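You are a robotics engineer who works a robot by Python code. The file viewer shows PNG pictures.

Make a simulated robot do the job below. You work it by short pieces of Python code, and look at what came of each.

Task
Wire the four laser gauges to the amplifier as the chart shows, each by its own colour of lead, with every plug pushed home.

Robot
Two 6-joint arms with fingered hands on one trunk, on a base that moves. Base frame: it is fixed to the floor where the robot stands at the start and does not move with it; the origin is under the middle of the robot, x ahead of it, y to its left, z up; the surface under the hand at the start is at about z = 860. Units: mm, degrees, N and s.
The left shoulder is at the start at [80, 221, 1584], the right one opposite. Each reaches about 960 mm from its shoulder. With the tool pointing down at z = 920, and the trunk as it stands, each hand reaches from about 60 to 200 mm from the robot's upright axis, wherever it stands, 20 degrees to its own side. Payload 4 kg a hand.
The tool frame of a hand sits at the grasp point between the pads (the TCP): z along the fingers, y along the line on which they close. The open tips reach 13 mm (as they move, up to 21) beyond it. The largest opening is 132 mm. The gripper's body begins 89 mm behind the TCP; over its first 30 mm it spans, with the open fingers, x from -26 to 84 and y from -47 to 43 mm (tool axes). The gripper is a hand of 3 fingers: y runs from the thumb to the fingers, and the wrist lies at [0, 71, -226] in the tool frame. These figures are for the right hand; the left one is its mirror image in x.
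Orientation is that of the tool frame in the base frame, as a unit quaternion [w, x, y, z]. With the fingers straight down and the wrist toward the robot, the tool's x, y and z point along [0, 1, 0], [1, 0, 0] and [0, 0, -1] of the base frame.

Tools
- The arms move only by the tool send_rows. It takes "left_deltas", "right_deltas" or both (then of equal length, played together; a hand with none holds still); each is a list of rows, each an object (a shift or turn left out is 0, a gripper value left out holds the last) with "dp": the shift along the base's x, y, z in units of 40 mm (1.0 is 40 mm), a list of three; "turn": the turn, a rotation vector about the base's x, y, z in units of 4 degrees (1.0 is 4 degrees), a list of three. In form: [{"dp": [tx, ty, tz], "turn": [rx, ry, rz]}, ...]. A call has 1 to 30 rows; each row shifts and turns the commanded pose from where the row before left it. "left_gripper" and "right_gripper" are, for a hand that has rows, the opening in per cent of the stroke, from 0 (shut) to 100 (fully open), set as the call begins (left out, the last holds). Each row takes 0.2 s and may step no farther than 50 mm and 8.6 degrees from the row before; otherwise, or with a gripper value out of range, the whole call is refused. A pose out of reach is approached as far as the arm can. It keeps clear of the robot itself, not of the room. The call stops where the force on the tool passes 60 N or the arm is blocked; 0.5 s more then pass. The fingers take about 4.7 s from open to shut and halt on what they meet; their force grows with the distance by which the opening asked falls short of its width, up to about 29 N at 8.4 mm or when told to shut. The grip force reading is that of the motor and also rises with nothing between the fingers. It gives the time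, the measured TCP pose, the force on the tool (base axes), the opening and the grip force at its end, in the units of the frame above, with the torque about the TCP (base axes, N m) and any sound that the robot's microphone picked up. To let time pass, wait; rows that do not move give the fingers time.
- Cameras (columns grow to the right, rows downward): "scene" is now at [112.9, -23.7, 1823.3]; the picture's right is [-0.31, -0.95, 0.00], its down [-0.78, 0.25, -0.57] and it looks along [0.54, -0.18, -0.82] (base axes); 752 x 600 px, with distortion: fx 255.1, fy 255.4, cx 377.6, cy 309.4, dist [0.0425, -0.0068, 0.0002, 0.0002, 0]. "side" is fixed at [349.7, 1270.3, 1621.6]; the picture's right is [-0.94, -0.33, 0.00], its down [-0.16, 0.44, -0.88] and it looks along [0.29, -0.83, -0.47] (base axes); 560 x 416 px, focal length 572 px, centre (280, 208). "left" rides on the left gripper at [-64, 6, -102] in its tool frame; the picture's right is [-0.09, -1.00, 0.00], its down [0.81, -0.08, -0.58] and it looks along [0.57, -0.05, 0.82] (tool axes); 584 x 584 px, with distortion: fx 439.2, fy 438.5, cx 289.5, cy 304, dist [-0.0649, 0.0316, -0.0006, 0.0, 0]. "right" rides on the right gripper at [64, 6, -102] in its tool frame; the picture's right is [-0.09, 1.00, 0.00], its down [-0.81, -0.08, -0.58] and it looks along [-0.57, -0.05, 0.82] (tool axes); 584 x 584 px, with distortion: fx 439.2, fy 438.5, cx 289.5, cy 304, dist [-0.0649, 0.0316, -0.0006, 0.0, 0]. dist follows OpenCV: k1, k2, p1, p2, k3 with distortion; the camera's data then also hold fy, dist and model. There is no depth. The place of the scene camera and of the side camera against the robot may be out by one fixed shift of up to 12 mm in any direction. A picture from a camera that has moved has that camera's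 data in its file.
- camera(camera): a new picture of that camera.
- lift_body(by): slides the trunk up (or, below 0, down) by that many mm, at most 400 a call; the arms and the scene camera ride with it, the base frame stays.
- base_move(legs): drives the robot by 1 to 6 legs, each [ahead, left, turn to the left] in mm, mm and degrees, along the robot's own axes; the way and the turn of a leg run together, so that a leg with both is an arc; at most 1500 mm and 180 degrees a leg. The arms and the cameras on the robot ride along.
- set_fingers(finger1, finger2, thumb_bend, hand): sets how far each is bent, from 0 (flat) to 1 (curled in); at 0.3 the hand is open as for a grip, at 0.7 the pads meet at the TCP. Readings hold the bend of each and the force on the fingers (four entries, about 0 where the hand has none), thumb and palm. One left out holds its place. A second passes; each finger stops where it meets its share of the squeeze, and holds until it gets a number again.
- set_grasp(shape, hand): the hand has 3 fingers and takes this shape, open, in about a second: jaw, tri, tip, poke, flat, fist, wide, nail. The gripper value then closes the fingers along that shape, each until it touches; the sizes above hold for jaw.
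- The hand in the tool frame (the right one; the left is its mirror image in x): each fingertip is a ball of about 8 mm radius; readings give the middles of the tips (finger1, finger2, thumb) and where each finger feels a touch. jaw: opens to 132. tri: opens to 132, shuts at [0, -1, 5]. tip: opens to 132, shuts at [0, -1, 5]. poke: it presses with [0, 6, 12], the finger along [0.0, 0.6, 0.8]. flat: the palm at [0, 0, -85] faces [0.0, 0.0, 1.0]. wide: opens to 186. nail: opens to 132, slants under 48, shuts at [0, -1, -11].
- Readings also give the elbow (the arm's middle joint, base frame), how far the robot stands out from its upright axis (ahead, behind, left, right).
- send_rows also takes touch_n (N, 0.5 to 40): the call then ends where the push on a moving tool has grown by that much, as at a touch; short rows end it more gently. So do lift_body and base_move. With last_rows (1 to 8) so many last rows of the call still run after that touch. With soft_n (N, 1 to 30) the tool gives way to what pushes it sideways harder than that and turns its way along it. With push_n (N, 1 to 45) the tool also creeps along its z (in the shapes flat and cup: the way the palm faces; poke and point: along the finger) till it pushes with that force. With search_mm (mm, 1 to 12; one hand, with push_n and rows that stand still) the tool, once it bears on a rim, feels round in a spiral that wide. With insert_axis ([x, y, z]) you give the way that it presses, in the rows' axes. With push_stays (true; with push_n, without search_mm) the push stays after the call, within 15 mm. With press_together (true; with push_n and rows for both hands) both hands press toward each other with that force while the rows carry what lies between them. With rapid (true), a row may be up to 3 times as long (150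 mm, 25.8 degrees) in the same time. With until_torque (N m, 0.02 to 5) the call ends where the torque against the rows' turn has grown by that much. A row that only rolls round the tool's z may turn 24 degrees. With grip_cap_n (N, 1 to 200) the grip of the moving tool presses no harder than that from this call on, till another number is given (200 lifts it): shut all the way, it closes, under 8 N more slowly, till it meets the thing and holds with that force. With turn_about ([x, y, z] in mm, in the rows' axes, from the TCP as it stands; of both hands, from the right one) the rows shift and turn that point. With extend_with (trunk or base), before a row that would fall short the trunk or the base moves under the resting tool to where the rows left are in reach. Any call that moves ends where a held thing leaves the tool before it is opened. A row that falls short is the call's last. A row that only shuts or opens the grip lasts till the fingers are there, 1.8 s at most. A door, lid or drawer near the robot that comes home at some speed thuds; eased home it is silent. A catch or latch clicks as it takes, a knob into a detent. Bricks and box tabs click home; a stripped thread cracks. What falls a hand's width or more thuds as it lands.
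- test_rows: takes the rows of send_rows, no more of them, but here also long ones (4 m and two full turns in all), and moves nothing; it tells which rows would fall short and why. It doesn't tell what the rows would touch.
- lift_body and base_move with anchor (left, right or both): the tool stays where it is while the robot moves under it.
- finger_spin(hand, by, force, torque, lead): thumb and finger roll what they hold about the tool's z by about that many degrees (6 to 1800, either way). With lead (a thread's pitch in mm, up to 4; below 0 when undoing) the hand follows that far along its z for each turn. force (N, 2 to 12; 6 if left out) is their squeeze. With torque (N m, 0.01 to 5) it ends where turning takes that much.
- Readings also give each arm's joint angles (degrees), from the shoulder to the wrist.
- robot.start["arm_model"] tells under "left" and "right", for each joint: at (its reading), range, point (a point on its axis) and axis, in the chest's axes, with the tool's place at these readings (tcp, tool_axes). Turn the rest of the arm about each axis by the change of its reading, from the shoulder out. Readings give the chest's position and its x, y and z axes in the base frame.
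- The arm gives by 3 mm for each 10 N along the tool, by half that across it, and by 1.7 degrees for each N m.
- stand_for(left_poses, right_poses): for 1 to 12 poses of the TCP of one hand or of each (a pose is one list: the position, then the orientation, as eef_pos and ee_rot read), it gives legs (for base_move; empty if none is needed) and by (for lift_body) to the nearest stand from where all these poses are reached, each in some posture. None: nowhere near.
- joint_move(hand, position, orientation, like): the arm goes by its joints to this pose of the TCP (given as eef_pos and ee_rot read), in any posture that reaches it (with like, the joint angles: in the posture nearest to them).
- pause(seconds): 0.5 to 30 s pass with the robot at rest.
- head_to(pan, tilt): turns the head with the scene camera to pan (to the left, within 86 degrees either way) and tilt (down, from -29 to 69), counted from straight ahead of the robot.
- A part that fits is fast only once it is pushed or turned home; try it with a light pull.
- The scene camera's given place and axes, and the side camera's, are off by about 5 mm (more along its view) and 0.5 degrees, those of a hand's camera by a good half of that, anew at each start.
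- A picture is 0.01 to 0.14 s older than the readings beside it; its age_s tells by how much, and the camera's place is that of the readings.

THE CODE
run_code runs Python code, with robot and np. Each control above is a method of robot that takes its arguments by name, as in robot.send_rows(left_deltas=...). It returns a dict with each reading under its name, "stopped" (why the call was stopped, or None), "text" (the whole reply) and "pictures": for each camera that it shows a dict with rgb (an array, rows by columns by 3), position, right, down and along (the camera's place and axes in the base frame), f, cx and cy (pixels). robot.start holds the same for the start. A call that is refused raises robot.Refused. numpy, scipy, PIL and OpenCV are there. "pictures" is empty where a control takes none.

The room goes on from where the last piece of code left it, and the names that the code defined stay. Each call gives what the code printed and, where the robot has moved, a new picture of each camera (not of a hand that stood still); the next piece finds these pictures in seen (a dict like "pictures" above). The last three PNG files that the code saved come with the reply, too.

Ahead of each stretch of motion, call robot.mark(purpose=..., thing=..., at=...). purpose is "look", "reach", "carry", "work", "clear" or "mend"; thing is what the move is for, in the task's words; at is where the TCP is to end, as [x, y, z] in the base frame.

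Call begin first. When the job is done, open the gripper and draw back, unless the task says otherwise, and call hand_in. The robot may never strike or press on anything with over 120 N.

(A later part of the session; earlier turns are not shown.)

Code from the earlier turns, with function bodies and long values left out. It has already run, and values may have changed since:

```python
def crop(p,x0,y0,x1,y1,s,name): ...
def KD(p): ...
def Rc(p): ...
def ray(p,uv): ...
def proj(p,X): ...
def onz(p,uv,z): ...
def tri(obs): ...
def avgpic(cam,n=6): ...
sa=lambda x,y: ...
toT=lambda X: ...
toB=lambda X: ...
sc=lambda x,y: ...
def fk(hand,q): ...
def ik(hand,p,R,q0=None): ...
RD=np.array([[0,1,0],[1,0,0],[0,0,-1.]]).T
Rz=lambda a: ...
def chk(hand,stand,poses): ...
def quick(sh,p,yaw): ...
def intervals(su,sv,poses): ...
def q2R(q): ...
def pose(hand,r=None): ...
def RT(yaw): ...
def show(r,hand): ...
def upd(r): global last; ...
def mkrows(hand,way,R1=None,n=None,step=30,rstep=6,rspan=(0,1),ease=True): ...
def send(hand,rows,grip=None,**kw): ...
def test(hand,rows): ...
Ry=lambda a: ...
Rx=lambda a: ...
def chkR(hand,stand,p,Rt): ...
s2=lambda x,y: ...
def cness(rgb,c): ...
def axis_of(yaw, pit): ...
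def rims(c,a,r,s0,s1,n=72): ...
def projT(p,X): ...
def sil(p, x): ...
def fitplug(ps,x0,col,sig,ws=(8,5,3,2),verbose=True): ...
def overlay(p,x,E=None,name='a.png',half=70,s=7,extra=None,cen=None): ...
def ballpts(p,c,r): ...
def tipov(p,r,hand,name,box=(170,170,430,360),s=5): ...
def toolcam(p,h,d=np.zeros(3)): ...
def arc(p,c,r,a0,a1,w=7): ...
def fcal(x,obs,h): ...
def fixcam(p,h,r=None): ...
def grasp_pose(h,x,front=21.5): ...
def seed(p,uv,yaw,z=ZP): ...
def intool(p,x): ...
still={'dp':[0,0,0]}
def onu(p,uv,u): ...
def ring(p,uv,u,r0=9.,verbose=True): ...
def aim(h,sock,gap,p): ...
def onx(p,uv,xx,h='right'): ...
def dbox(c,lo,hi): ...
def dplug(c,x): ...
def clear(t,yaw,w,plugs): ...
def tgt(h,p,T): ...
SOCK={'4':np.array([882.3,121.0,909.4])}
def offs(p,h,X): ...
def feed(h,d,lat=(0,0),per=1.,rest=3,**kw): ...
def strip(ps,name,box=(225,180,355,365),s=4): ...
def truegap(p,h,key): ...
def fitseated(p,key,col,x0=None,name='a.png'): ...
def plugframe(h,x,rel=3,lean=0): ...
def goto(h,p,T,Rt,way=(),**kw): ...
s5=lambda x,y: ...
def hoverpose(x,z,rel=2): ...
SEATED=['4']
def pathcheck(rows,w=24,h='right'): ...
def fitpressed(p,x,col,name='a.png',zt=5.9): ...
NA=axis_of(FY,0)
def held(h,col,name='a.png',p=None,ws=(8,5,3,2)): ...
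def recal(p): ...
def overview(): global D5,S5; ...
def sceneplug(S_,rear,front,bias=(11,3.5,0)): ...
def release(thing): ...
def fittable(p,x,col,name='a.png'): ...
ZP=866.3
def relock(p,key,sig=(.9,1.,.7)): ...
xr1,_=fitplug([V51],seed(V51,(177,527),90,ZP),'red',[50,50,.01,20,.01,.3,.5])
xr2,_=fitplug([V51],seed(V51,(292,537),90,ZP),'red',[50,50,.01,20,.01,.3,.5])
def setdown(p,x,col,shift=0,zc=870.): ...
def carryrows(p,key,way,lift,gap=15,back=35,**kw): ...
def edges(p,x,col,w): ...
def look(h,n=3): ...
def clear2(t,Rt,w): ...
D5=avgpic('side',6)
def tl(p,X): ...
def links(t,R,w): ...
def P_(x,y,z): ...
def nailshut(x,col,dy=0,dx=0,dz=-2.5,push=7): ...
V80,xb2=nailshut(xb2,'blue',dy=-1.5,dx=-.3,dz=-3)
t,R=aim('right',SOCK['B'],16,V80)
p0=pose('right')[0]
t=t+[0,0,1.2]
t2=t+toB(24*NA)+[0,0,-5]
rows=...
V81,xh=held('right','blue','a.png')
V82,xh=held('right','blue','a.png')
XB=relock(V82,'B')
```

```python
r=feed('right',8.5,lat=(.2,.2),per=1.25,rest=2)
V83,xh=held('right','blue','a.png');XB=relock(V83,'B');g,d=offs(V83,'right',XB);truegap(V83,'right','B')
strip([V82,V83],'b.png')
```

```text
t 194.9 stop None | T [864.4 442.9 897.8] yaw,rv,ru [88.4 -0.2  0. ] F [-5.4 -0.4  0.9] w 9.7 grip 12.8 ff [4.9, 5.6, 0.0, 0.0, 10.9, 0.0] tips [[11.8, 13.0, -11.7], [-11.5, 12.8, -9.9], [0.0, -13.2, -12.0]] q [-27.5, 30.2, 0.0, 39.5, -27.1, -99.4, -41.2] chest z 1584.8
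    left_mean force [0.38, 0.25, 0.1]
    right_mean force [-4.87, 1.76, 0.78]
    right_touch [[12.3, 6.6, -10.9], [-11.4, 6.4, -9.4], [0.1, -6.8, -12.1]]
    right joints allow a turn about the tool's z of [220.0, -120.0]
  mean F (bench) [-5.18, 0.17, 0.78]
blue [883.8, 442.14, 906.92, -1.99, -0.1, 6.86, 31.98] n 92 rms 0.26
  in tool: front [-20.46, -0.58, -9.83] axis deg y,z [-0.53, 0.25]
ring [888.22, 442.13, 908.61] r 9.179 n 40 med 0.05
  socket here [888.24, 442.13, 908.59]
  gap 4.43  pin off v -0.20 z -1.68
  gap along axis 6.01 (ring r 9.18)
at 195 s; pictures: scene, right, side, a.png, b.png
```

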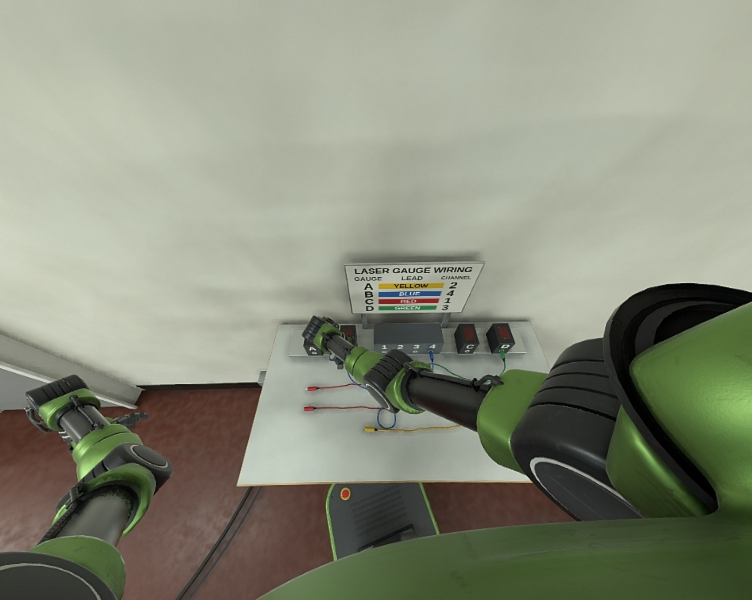

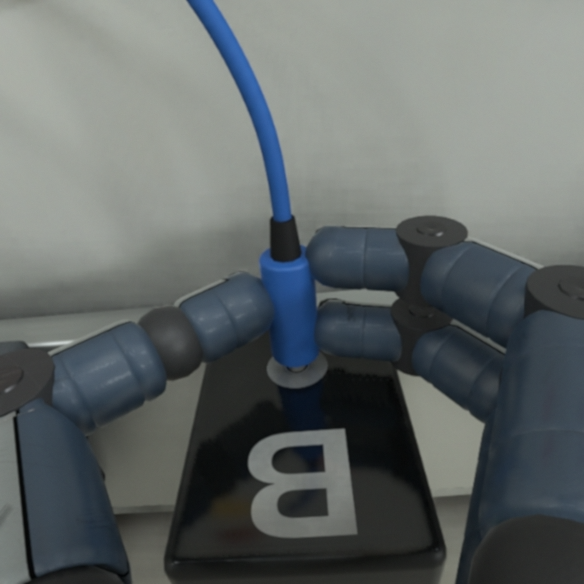

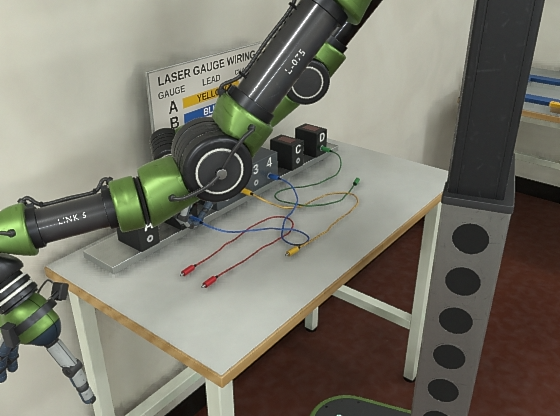

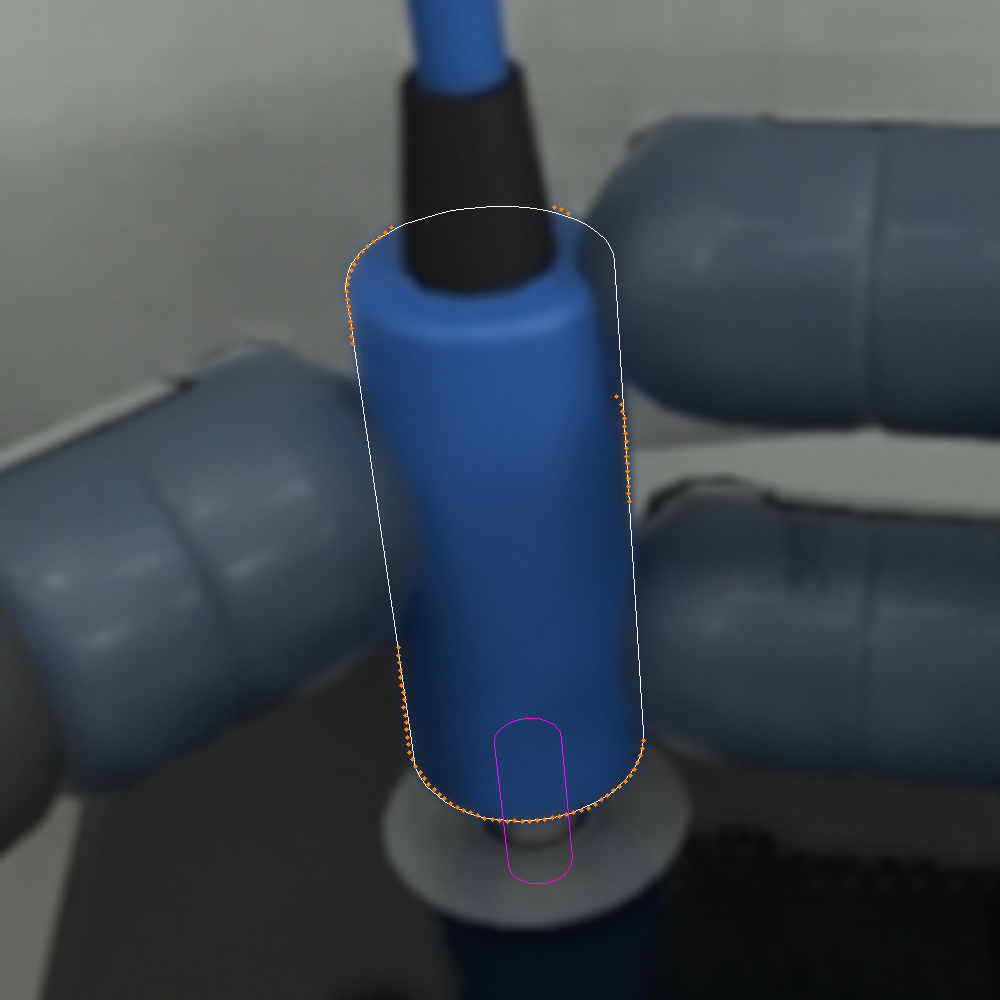

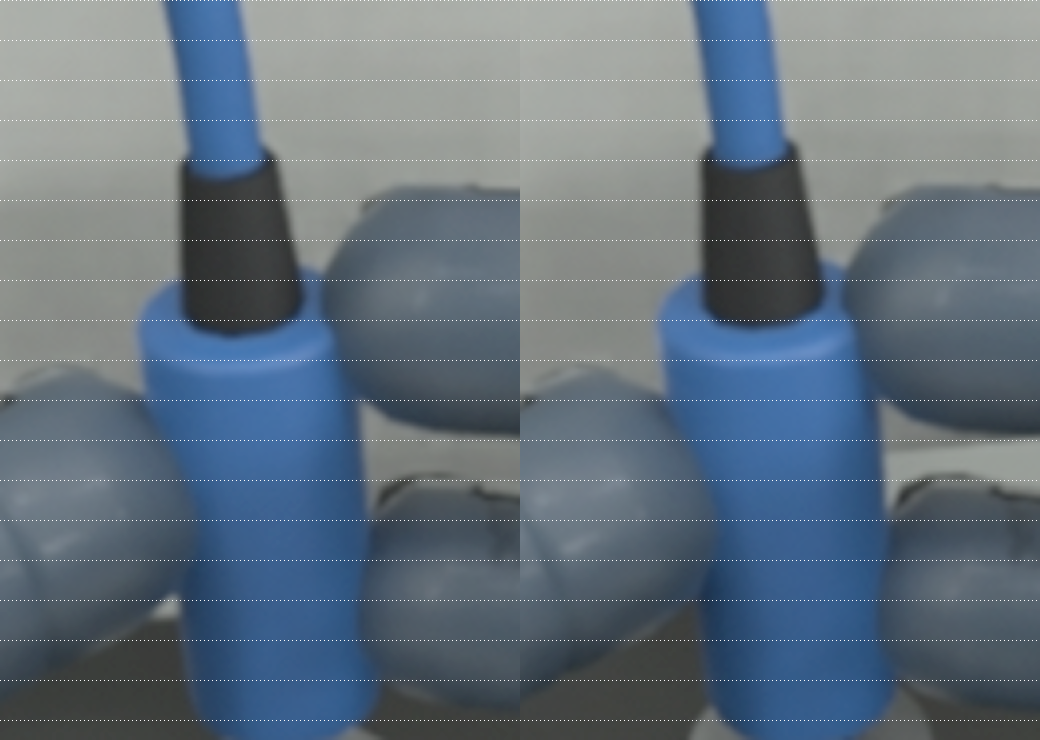

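```python
r=feed('right',7,lat=(-.2,.4),per=1.4,rest=2,grip_cap_n=18)
V84=look('right');xs,XB=fitseated(V84,'B','blue')
strip([V82,V83,V84],'b.png')
```

```text
t 196.4 stop None | T [871.  442.1 896.4] yaw,rv,ru [88.7 -0.2  0. ] F [-9.3  1.9  1.1] w 9.6 grip 18.3 ff [7.7, 9.6, 0.1, 0.0, 16.1, 0.0] tips [[11.8, 13.0, -11.7], [-11.9, 12.6, -10.4], [0.2, -12.0, -13.9]] q [-26.9, 31.6, 0.0, 36.9, -27.3, -98.0, -41.3] chest z 1583.3
    left_mean force [-0.14, -0.21, -0.35]
    right_mean force [-9.54, 4.36, 1.31]
    right_touch [[11.3, 7.0, -10.7], [-12.0, 8.5, -11.5], [-0.2, -6.2, -12.2]]
    right joints allow a turn about the tool's z of [30.0, -120.0]
    heard snap
  mean F (bench) [-10.42, 1.2, 1.31]
ring [888.22, 441.94, 908.4] r 9.172 n 32 med 0.046
  socket here [888.17, 441.95, 908.46]
  seated: gap 0.02 yaw -1.2 pitch -1.4 dv -0.08 r 6.64 L 31.65 n 92
  in tool: front [-18.04, 0.2, -12.58] axis deg y,z [0.11, 1.57]
at 196 s; pictures: scene, right, side, a.png, b.png
```

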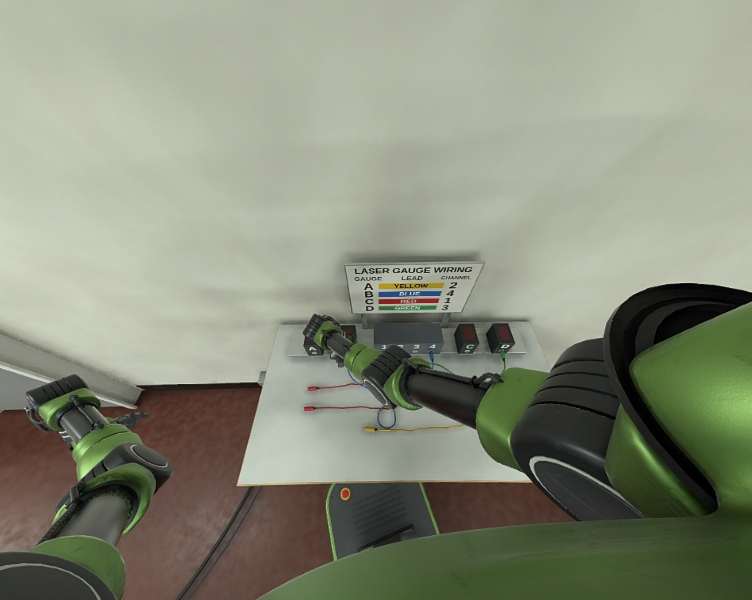

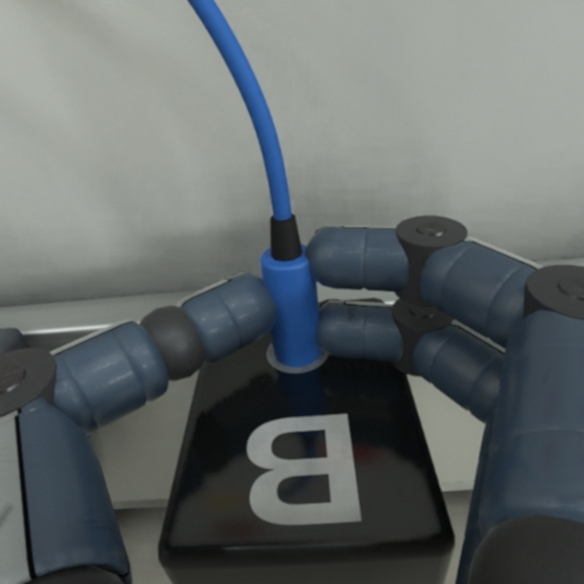

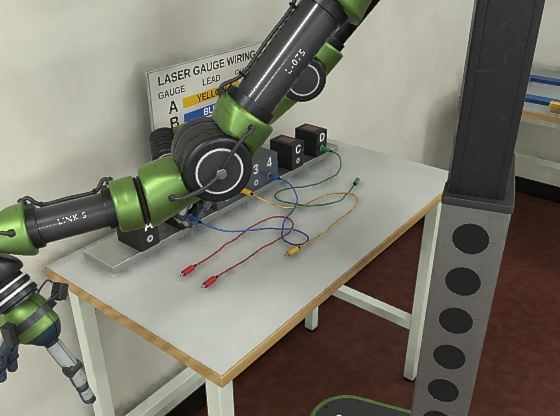

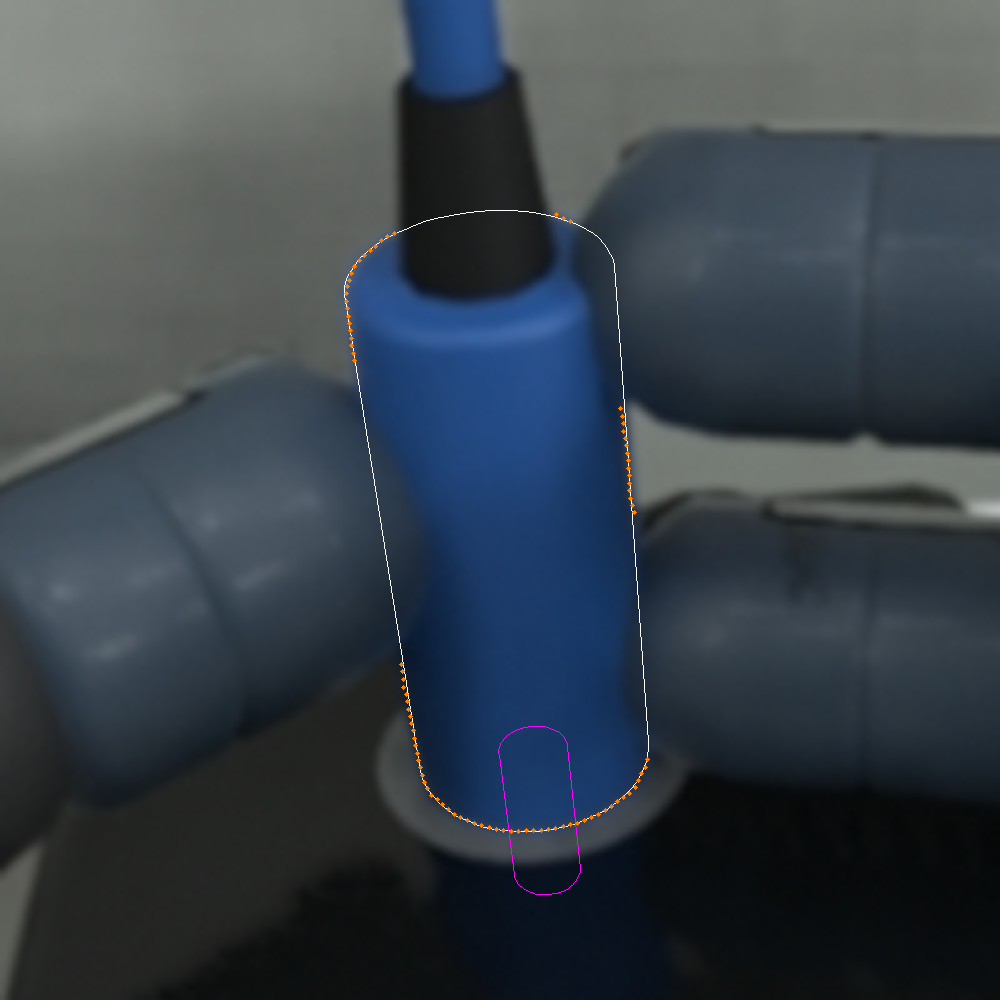

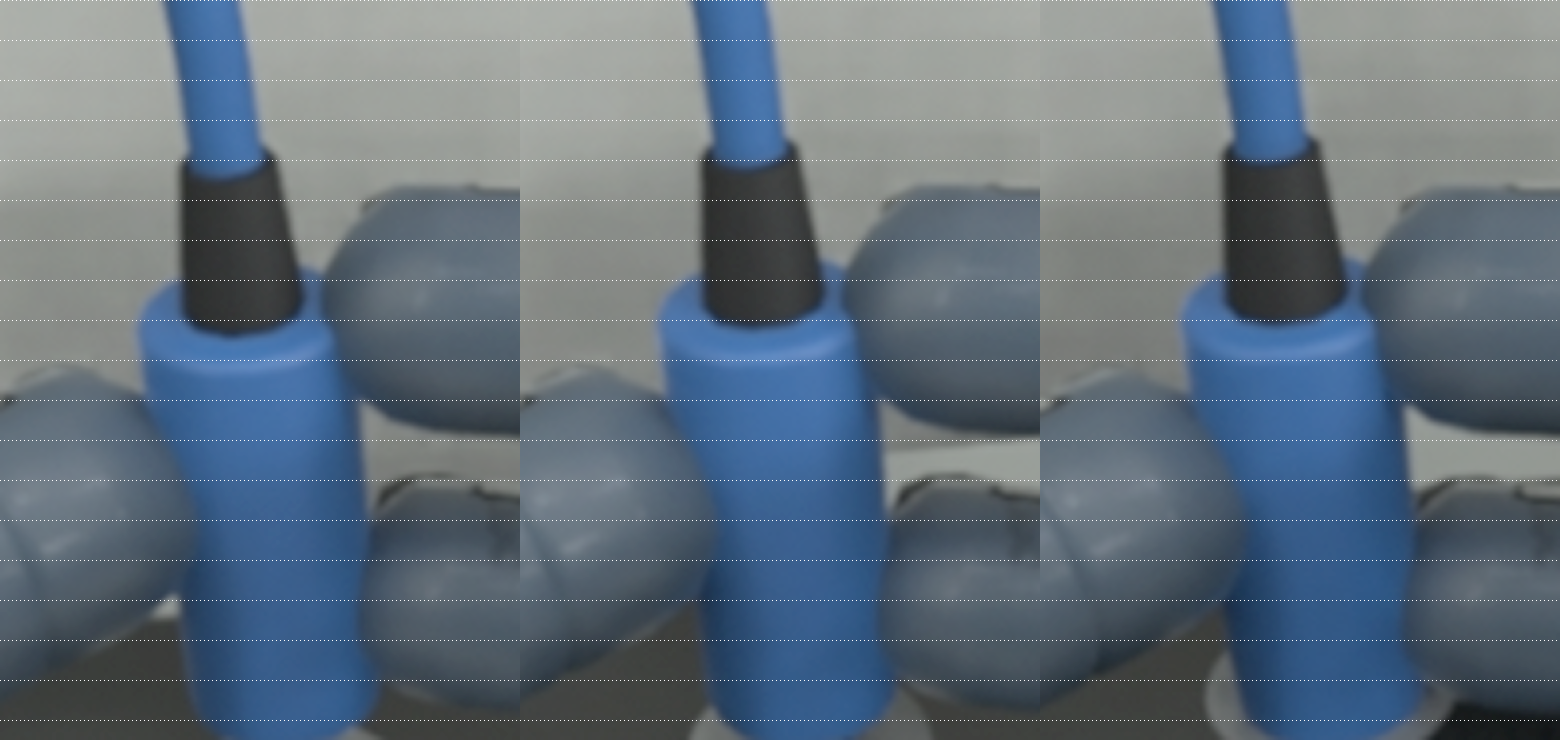

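```python
def pullcheck(key,col,d=-6.5,lat=(.2,0)):
    r=feed('right',d,lat=lat,per=2.4,rest=2)
    p=look('right');xs,X=fitseated(p,key,col,name='c.png');F=toT(r['right_mean force'])[0];gap=(X-xs[:3])@NA
    if F>1.5 and gap<1.2:
        SEATED.append(key);p=release(col+' plug');fitseated(p,key,col,xs,name='c.png');overview()
    return p
V85=pullcheck('B','blue')
```

```text
t 197.5 stop None | T [870.  442.  896.2] yaw,rv,ru [88.7 -0.2  0. ] F [ 4.8 -1.8 -1.5] w 9.3 grip 17.3 ff [7.2, 7.5, 0.0, 0.0, 15.6, 0.1] tips [[11.8, 13.0, -11.7], [-11.9, 12.6, -10.4], [0.7, -12.0, -13.3]] q [-27.3, 30.5, 0.0, 39.2, -27.2, -99.1, -41.3] chest z 1583.3
    left_mean force [-0.06, -0.02, -0.13]
    right_mean force [3.75, -2.37, -0.87]
    right_touch [[10.9, 7.1, -10.4], [-12.8, 7.3, -10.4], [0.0, -6.3, -11.8]]
    right joints allow a turn about the tool's z of [220.0, -120.0]
  mean F (bench) [4.3, -1.1, -0.87]
ring [888.22, 441.85, 908.2] r 9.195 n 33 med 0.043
  socket here [888.02, 441.87, 908.43]
  seated: gap -0.11 yaw -1.4 pitch -2.9 dv -0.07 r 6.65 L 31.65 n 89
  in tool: front [-18.93, 0.02, -11.8] axis deg y,z [-0.13, 3.08]
t 200.1 stop None | T [870.3 441.8 896.1] yaw,rv,ru [88.7 -0.1  0. ] F [-0.5 -0.5  0. ] w 21.0 grip 0.0 ff [0.0, 0.1, 0.1, 0.0, 0.1, 0.0] tips [[12.6, 19.1, -10.4], [-11.8, 19.2, -10.5], [0.0, -19.7, -12.7]] q [-27.1, 30.9, 0.0, 38.4, -27.2, -98.8, -41.4] chest z 1583.8
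    left_mean force [-0.1, -0.02, 0.07]
    right_mean force [-0.11, -0.6, 0.21]
    right joints allow a turn about the tool's z of [70.0, -120.0]
ring [888.22, 441.74, 908.36] r 9.114 n 42 med 0.047
  socket here [888.32, 441.74, 908.25]
  seated: gap 0.20 yaw -1.6 pitch -2.7 dv 0.09 r 6.74 L 31.64 n 190
  in tool: front [-18.67, 0.18, -11.76] axis deg y,z [-0.3, 2.78]
at 200 s; pictures: scene, right, side, c.png, a.png, b.png
```

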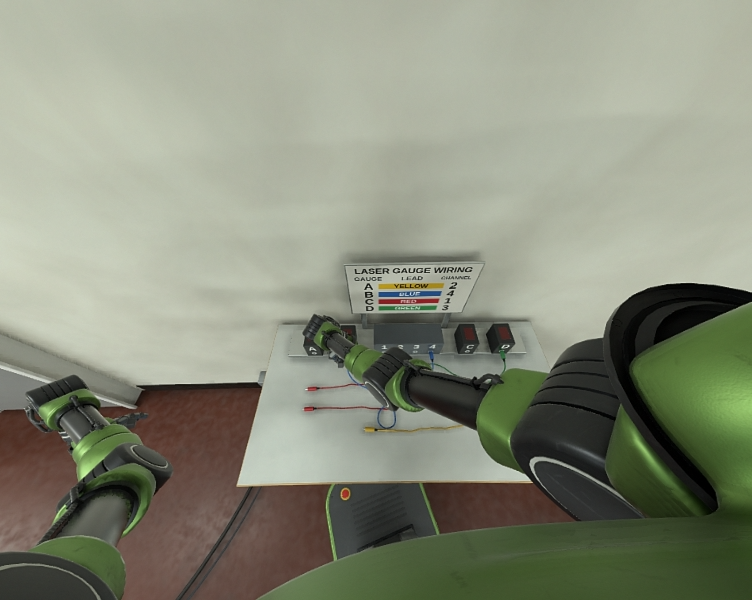

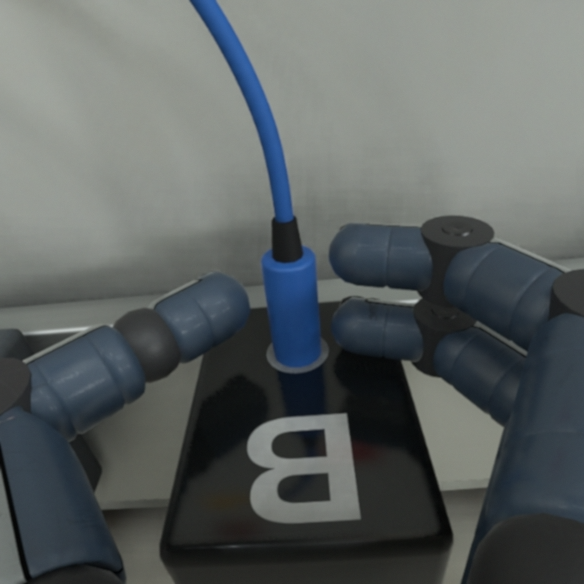

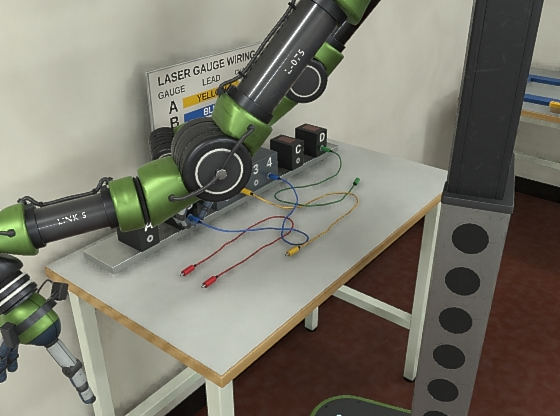

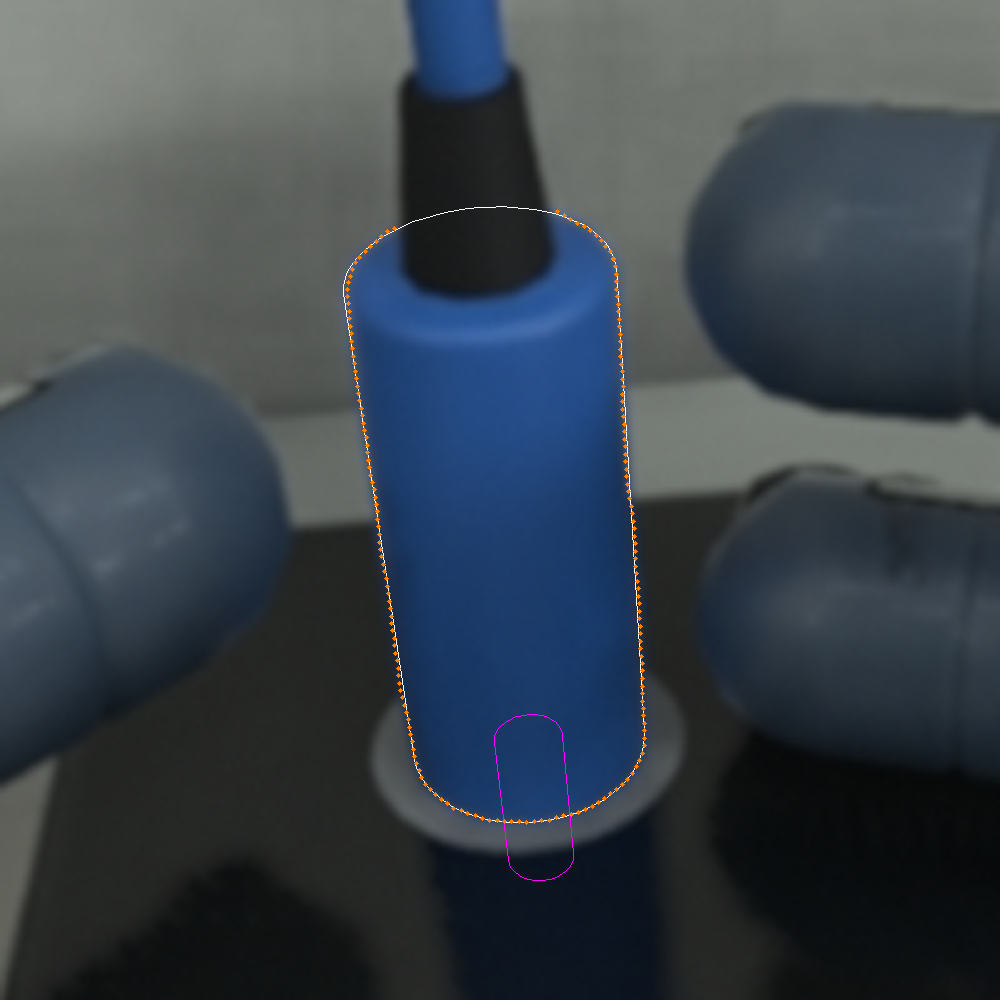

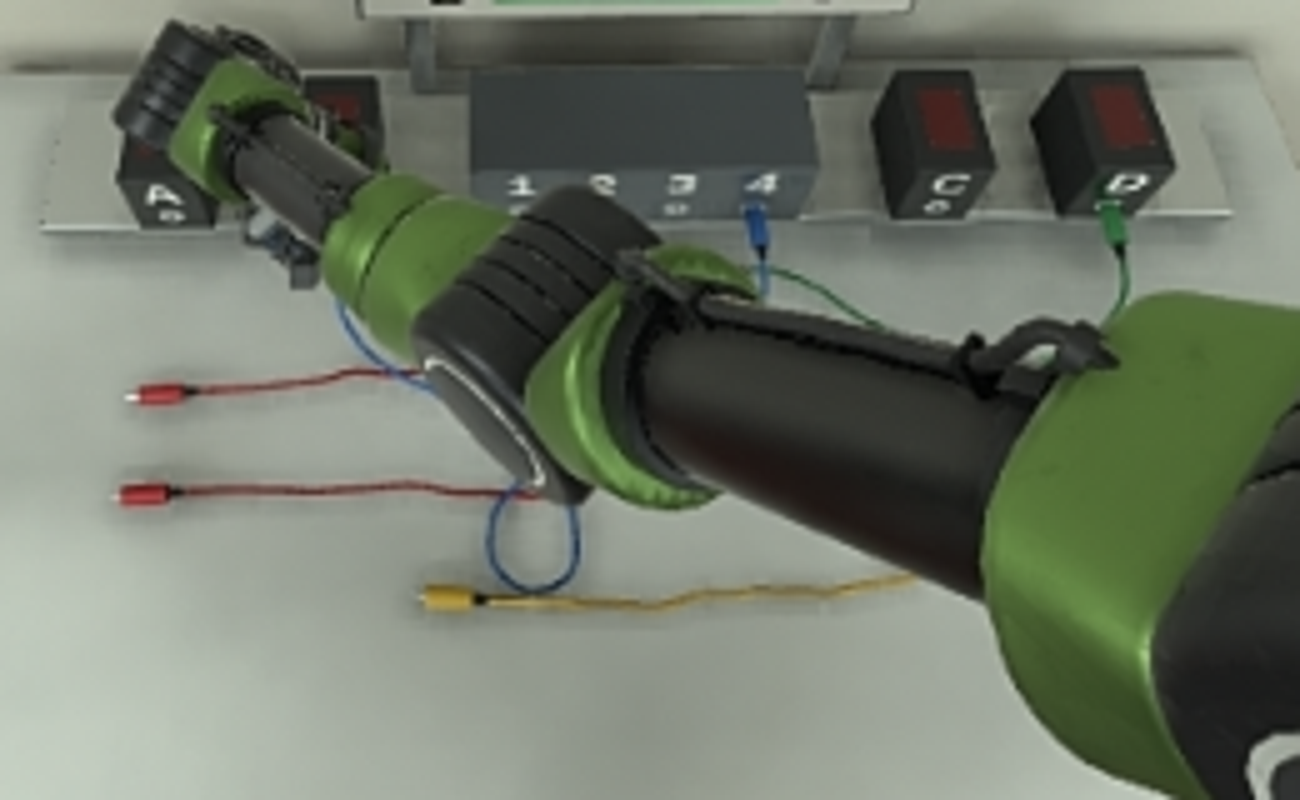

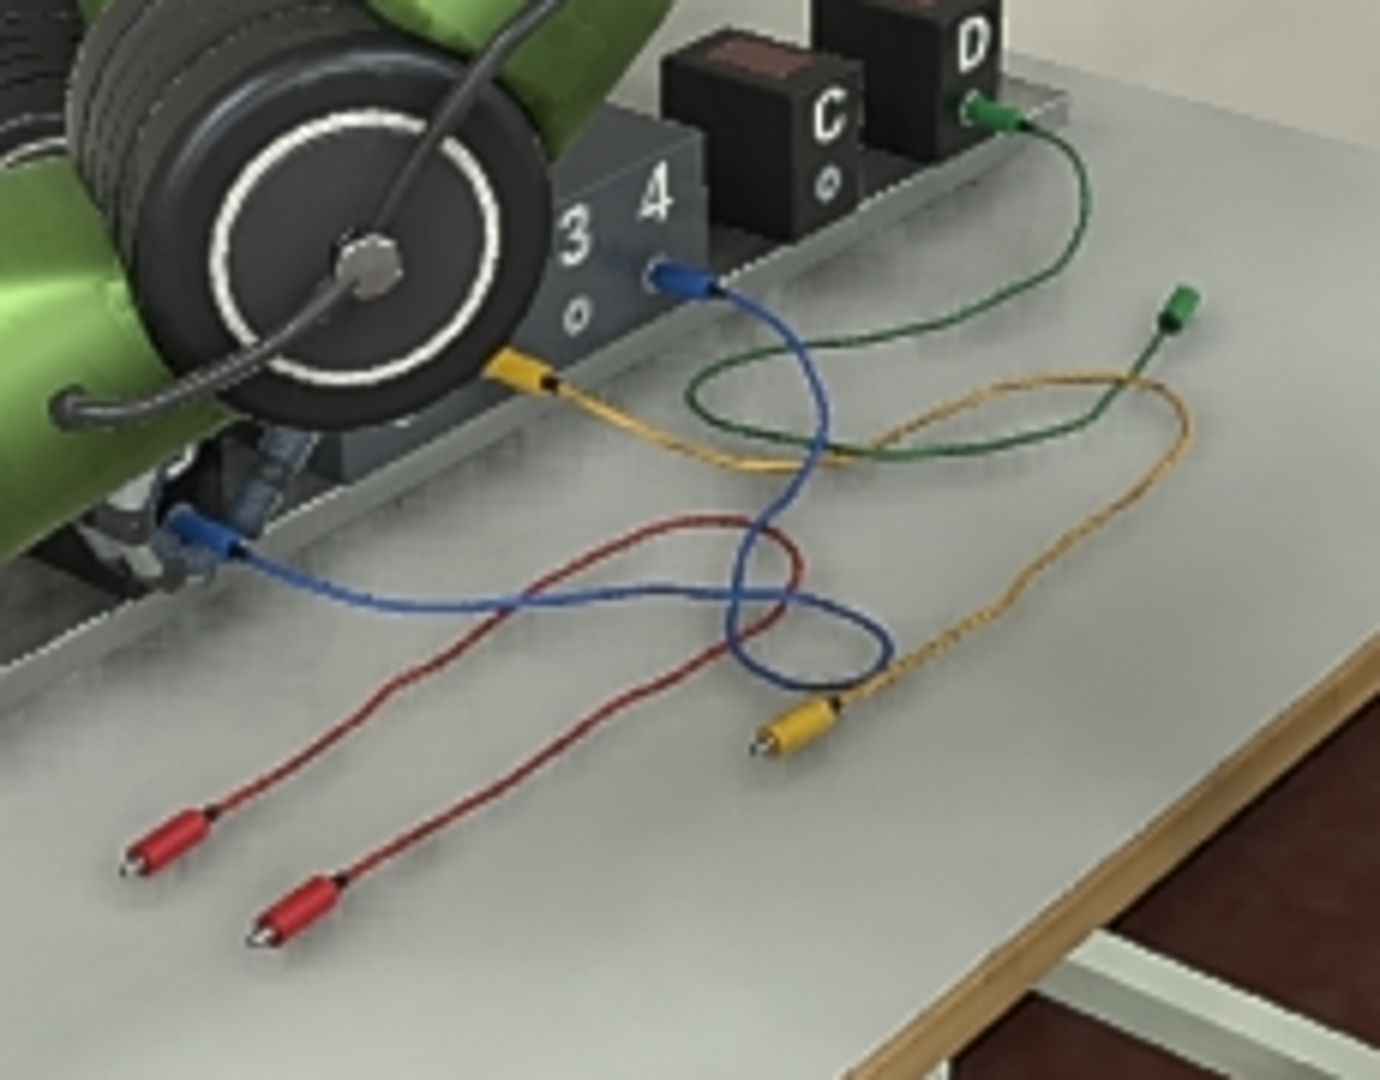

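```python
xr1[2]=xr2[2]=ZP
print(xr1,xr2);sceneplug(S5,(185,393),(138,396));sceneplug(S5,(168,494),(120,495));sy2=sceneplug(S5,(474,599),(426,597),bias=(6,3,0))
g,yaw=hoverpose(xr1,880,rel=0);p0=pose('right')[0]
rows=mkrows('right',[p0+toB([-16,0,36]),toB([790,520,925]),toB([g[0],g[1]-5,905]),toB(g)],RT(yaw),rspan=(.2,.92),n=22)
print(len(rows),g,yaw,max(np.linalg.norm(r_['turn'])*4 for r_ in rows));pathcheck(rows,22);test('right',rows+[{'dp':[0,0,-26/40]}])
g2_,yaw2=hoverpose(xr2,854,rel=0)
test('right',mkrows('right',[toB(g2_+[0,0,50]),toB(g2_)],RT(yaw2),n=20))
test('right',mkrows('right',[toB(SOCK['A']+[-12,0,-12])],RT(89),n=10))
d6=lambda x,y:(160+(x+.5)/6-.5,130+(y+.5)/6-.5)
Y=[toT(onz(D5,d6(x,y),z)) for x,y,z in [(555,385,906),(740,465,865),(860,455,862),(960,400,862),(1060,377,864),(1150,385,866),(1190,425,862),(1150,480,862),(1050,555,862),(1000,610,862),(835,705,866)]]
print(np.round(Y),np.linalg.norm(np.diff(Y,axis=0),axis=1).sum())
```

```text
[767.2 590.1 866.3  92.6  -0.    6.8  31.7] [696.6 592.3 866.3  91.7  -0.    6.9  31.7]
[760.1 589.5 867.   92.4   0.    7.   32. ]
[689.9 592.3 867.   89.7   0.    7.   32. ]
[624.  374.2 867.   86.8   0.    7.   32. ]
22 [768.1 569.5 880. ] 182.60703089294134 8.871902480135038
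clear boxes [-8 -6 -4 -1  4 12 23 29 31 33 34 35 39 49 43 44 47 49 49 49 49 49] 
 plugs [  2   3   5   9  13  16  19  24  29  33  39  48  59  72  84  97 108 116 115 112 110 110]
every row is in reach
right fingertips at the last pose, as now bent (base frame): [[882.0, 299.0, 866.0], [888.0, 322.0, 866.0], [922.0, 300.0, 868.0]]
every row is in reach
right fingertips at the last pose, as now bent (base frame): [[815.0, 323.0, 866.0], [821.0, 346.0, 866.0], [855.0, 324.0, 868.0]]
right hand would fall short: row 4, 5, 6, 7, 8, 9 (row 4: the arm is stretched; short by 12.0 mm and 0.0 degrees; the last pose is in reach with the trunk moved by -150.0 mm; with extend_with the robot looks for a place from which the rows are in reach)
right fingertips at the last pose, as now bent (base frame): [[1003.0, 294.0, 908.0], [1026.0, 287.0, 908.0], [1002.0, 254.0, 910.0]]
[[871. 228. 906.]
 [801. 177. 865.]
 [766. 130. 862.]
 [760.  53. 862.]
 [733.   5. 864.]
 [691. -11. 866.]
 [657.   8. 862.]
 [643.  68. 862.]
 [641. 157. 862.]
 [632. 212. 862.]
 [640. 325. 866.]] 691.039986269132
at 200 s; pictures: scene, side
```

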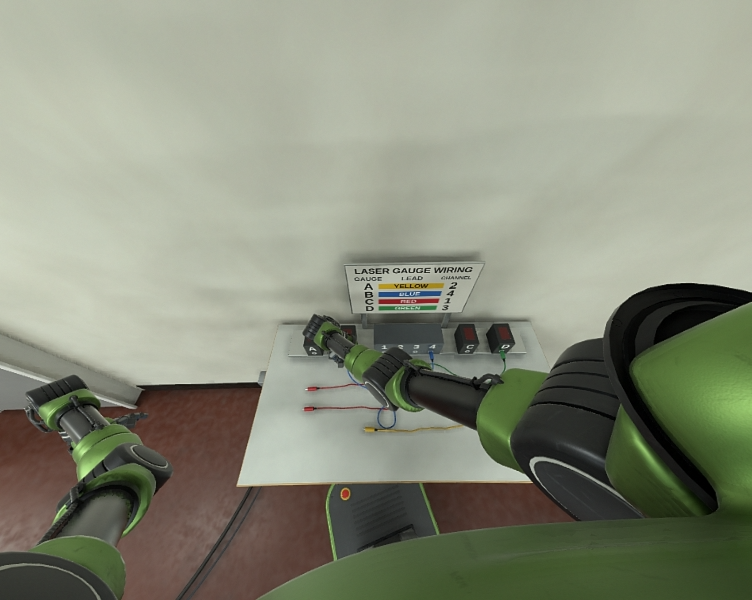

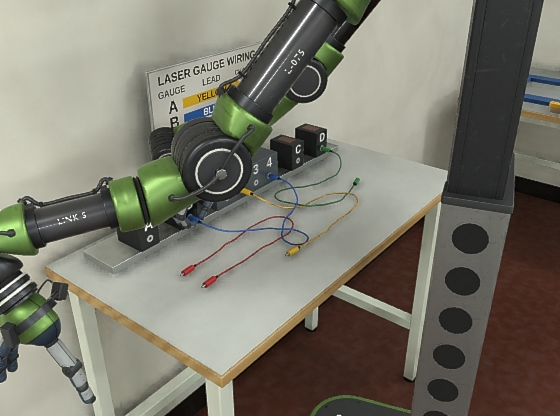

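```python
rows=mkrows('right',[p0+toB([-16,0,36]),toB([790,520,925]),toB([g[0],g[1]-5,905]),toB(g)],RT(yaw),rspan=(.16,.97),n=21)
robot.mark(purpose='reach',thing='red plug',at=toB(hoverpose(xr1,857)[0]).tolist())
r=send('right',rows+[still])
V86=look('right');xr1=fittable(V86,xr1,'red','a.png')
```

```text
t 204.7 stop None | T [764.3 568.7 881.8] yaw,rv,ru [-177.4    0.4    0. ] F [-1.   0.2 -0.3] w 21.0 grip 0.1 ff [0.0, 0.1, 0.0, 0.0, 0.1, 0.0] tips [[12.6, 19.1, -10.4], [-11.8, 19.2, -10.5], [0.0, -19.7, -12.7]] q [-47.0, 18.1, 0.0, 55.9, -40.5, -59.6, -101.9] chest z 1584.0
    right joints allow a turn about the tool's z of [60.0, -50.0]
red [767.31, 589.36, 866.3, 92.45, -0.0, 7.0, 31.84] n 166 rms 0.14
  in tool: front [-20.59, -4.06, 14.91] axis deg y,z [-0.12, -0.03]
at 205 s; pictures: scene, right, side, a.png
```

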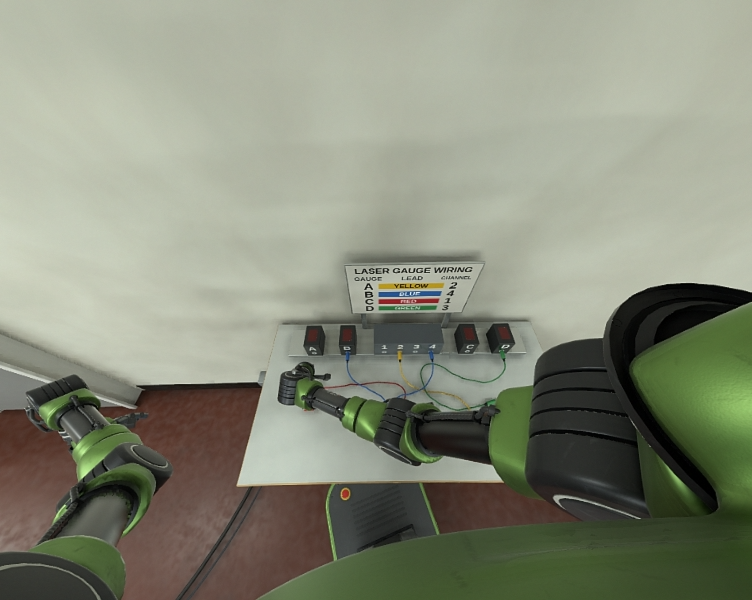

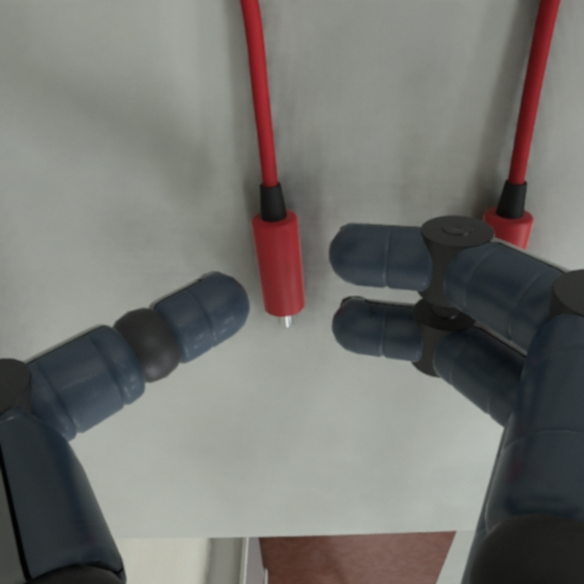

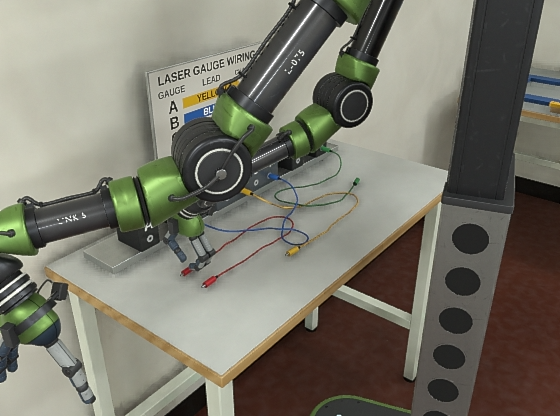

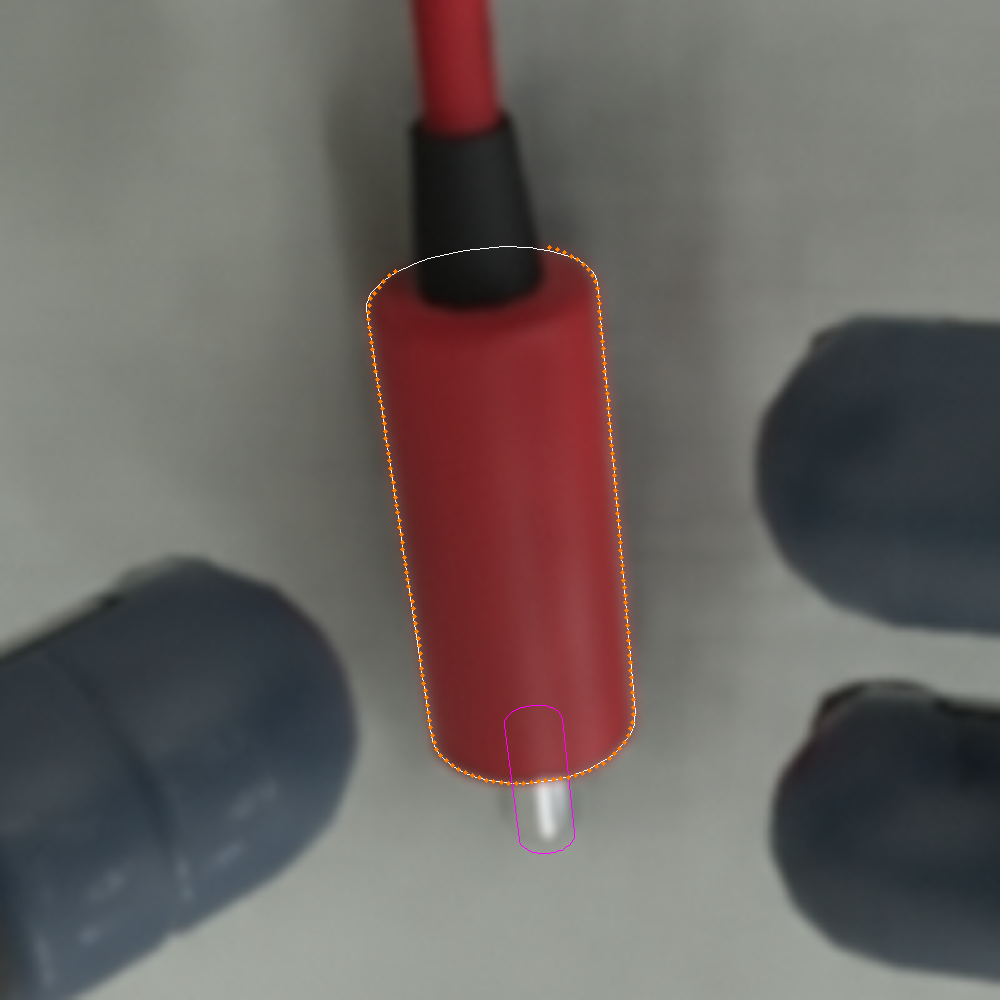

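```python
FR=21.0
def naildown(p,x,col,z=859.3):
    g,yaw=hoverpose(x,z,rel=0);g1=g.copy();g1[2]=min(872,toT(p['t'])[2]-4)
    send('right',goto('right',p,g,Rz(yaw)@RD,[g1],n=6,rspan=(0,.5))+[still])
    q=look('right');return q,fittable(q,x,col)
V87,xr1=naildown(V86,xr1,'red')
```

```text
t 206.4 stop None | T [768.1 567.8 859.7] yaw,rv,ru [-177.4   -0.1   -0.1] F [-0.1  0.4  0.5] w 21.0 grip 0.0 ff [0.0, 0.0, 0.0, 0.1, 0.0, 0.0] tips [[12.6, 19.1, -10.4], [-11.8, 19.2, -10.5], [0.0, -19.7, -12.7]] q [-46.7, 20.6, 0.0, 48.0, -43.4, -55.4, -97.6] chest z 1584.0
    right joints allow a turn about the tool's z of [40.0, -50.0]
red [767.06, 588.75, 866.3, 92.41, -0.0, 7.02, 31.9] n 185 rms 0.14
  in tool: front [-20.97, 0.2, -7.06] axis deg y,z [-0.23, -0.14]
at 206 s; pictures: scene, right, side, a.png
```

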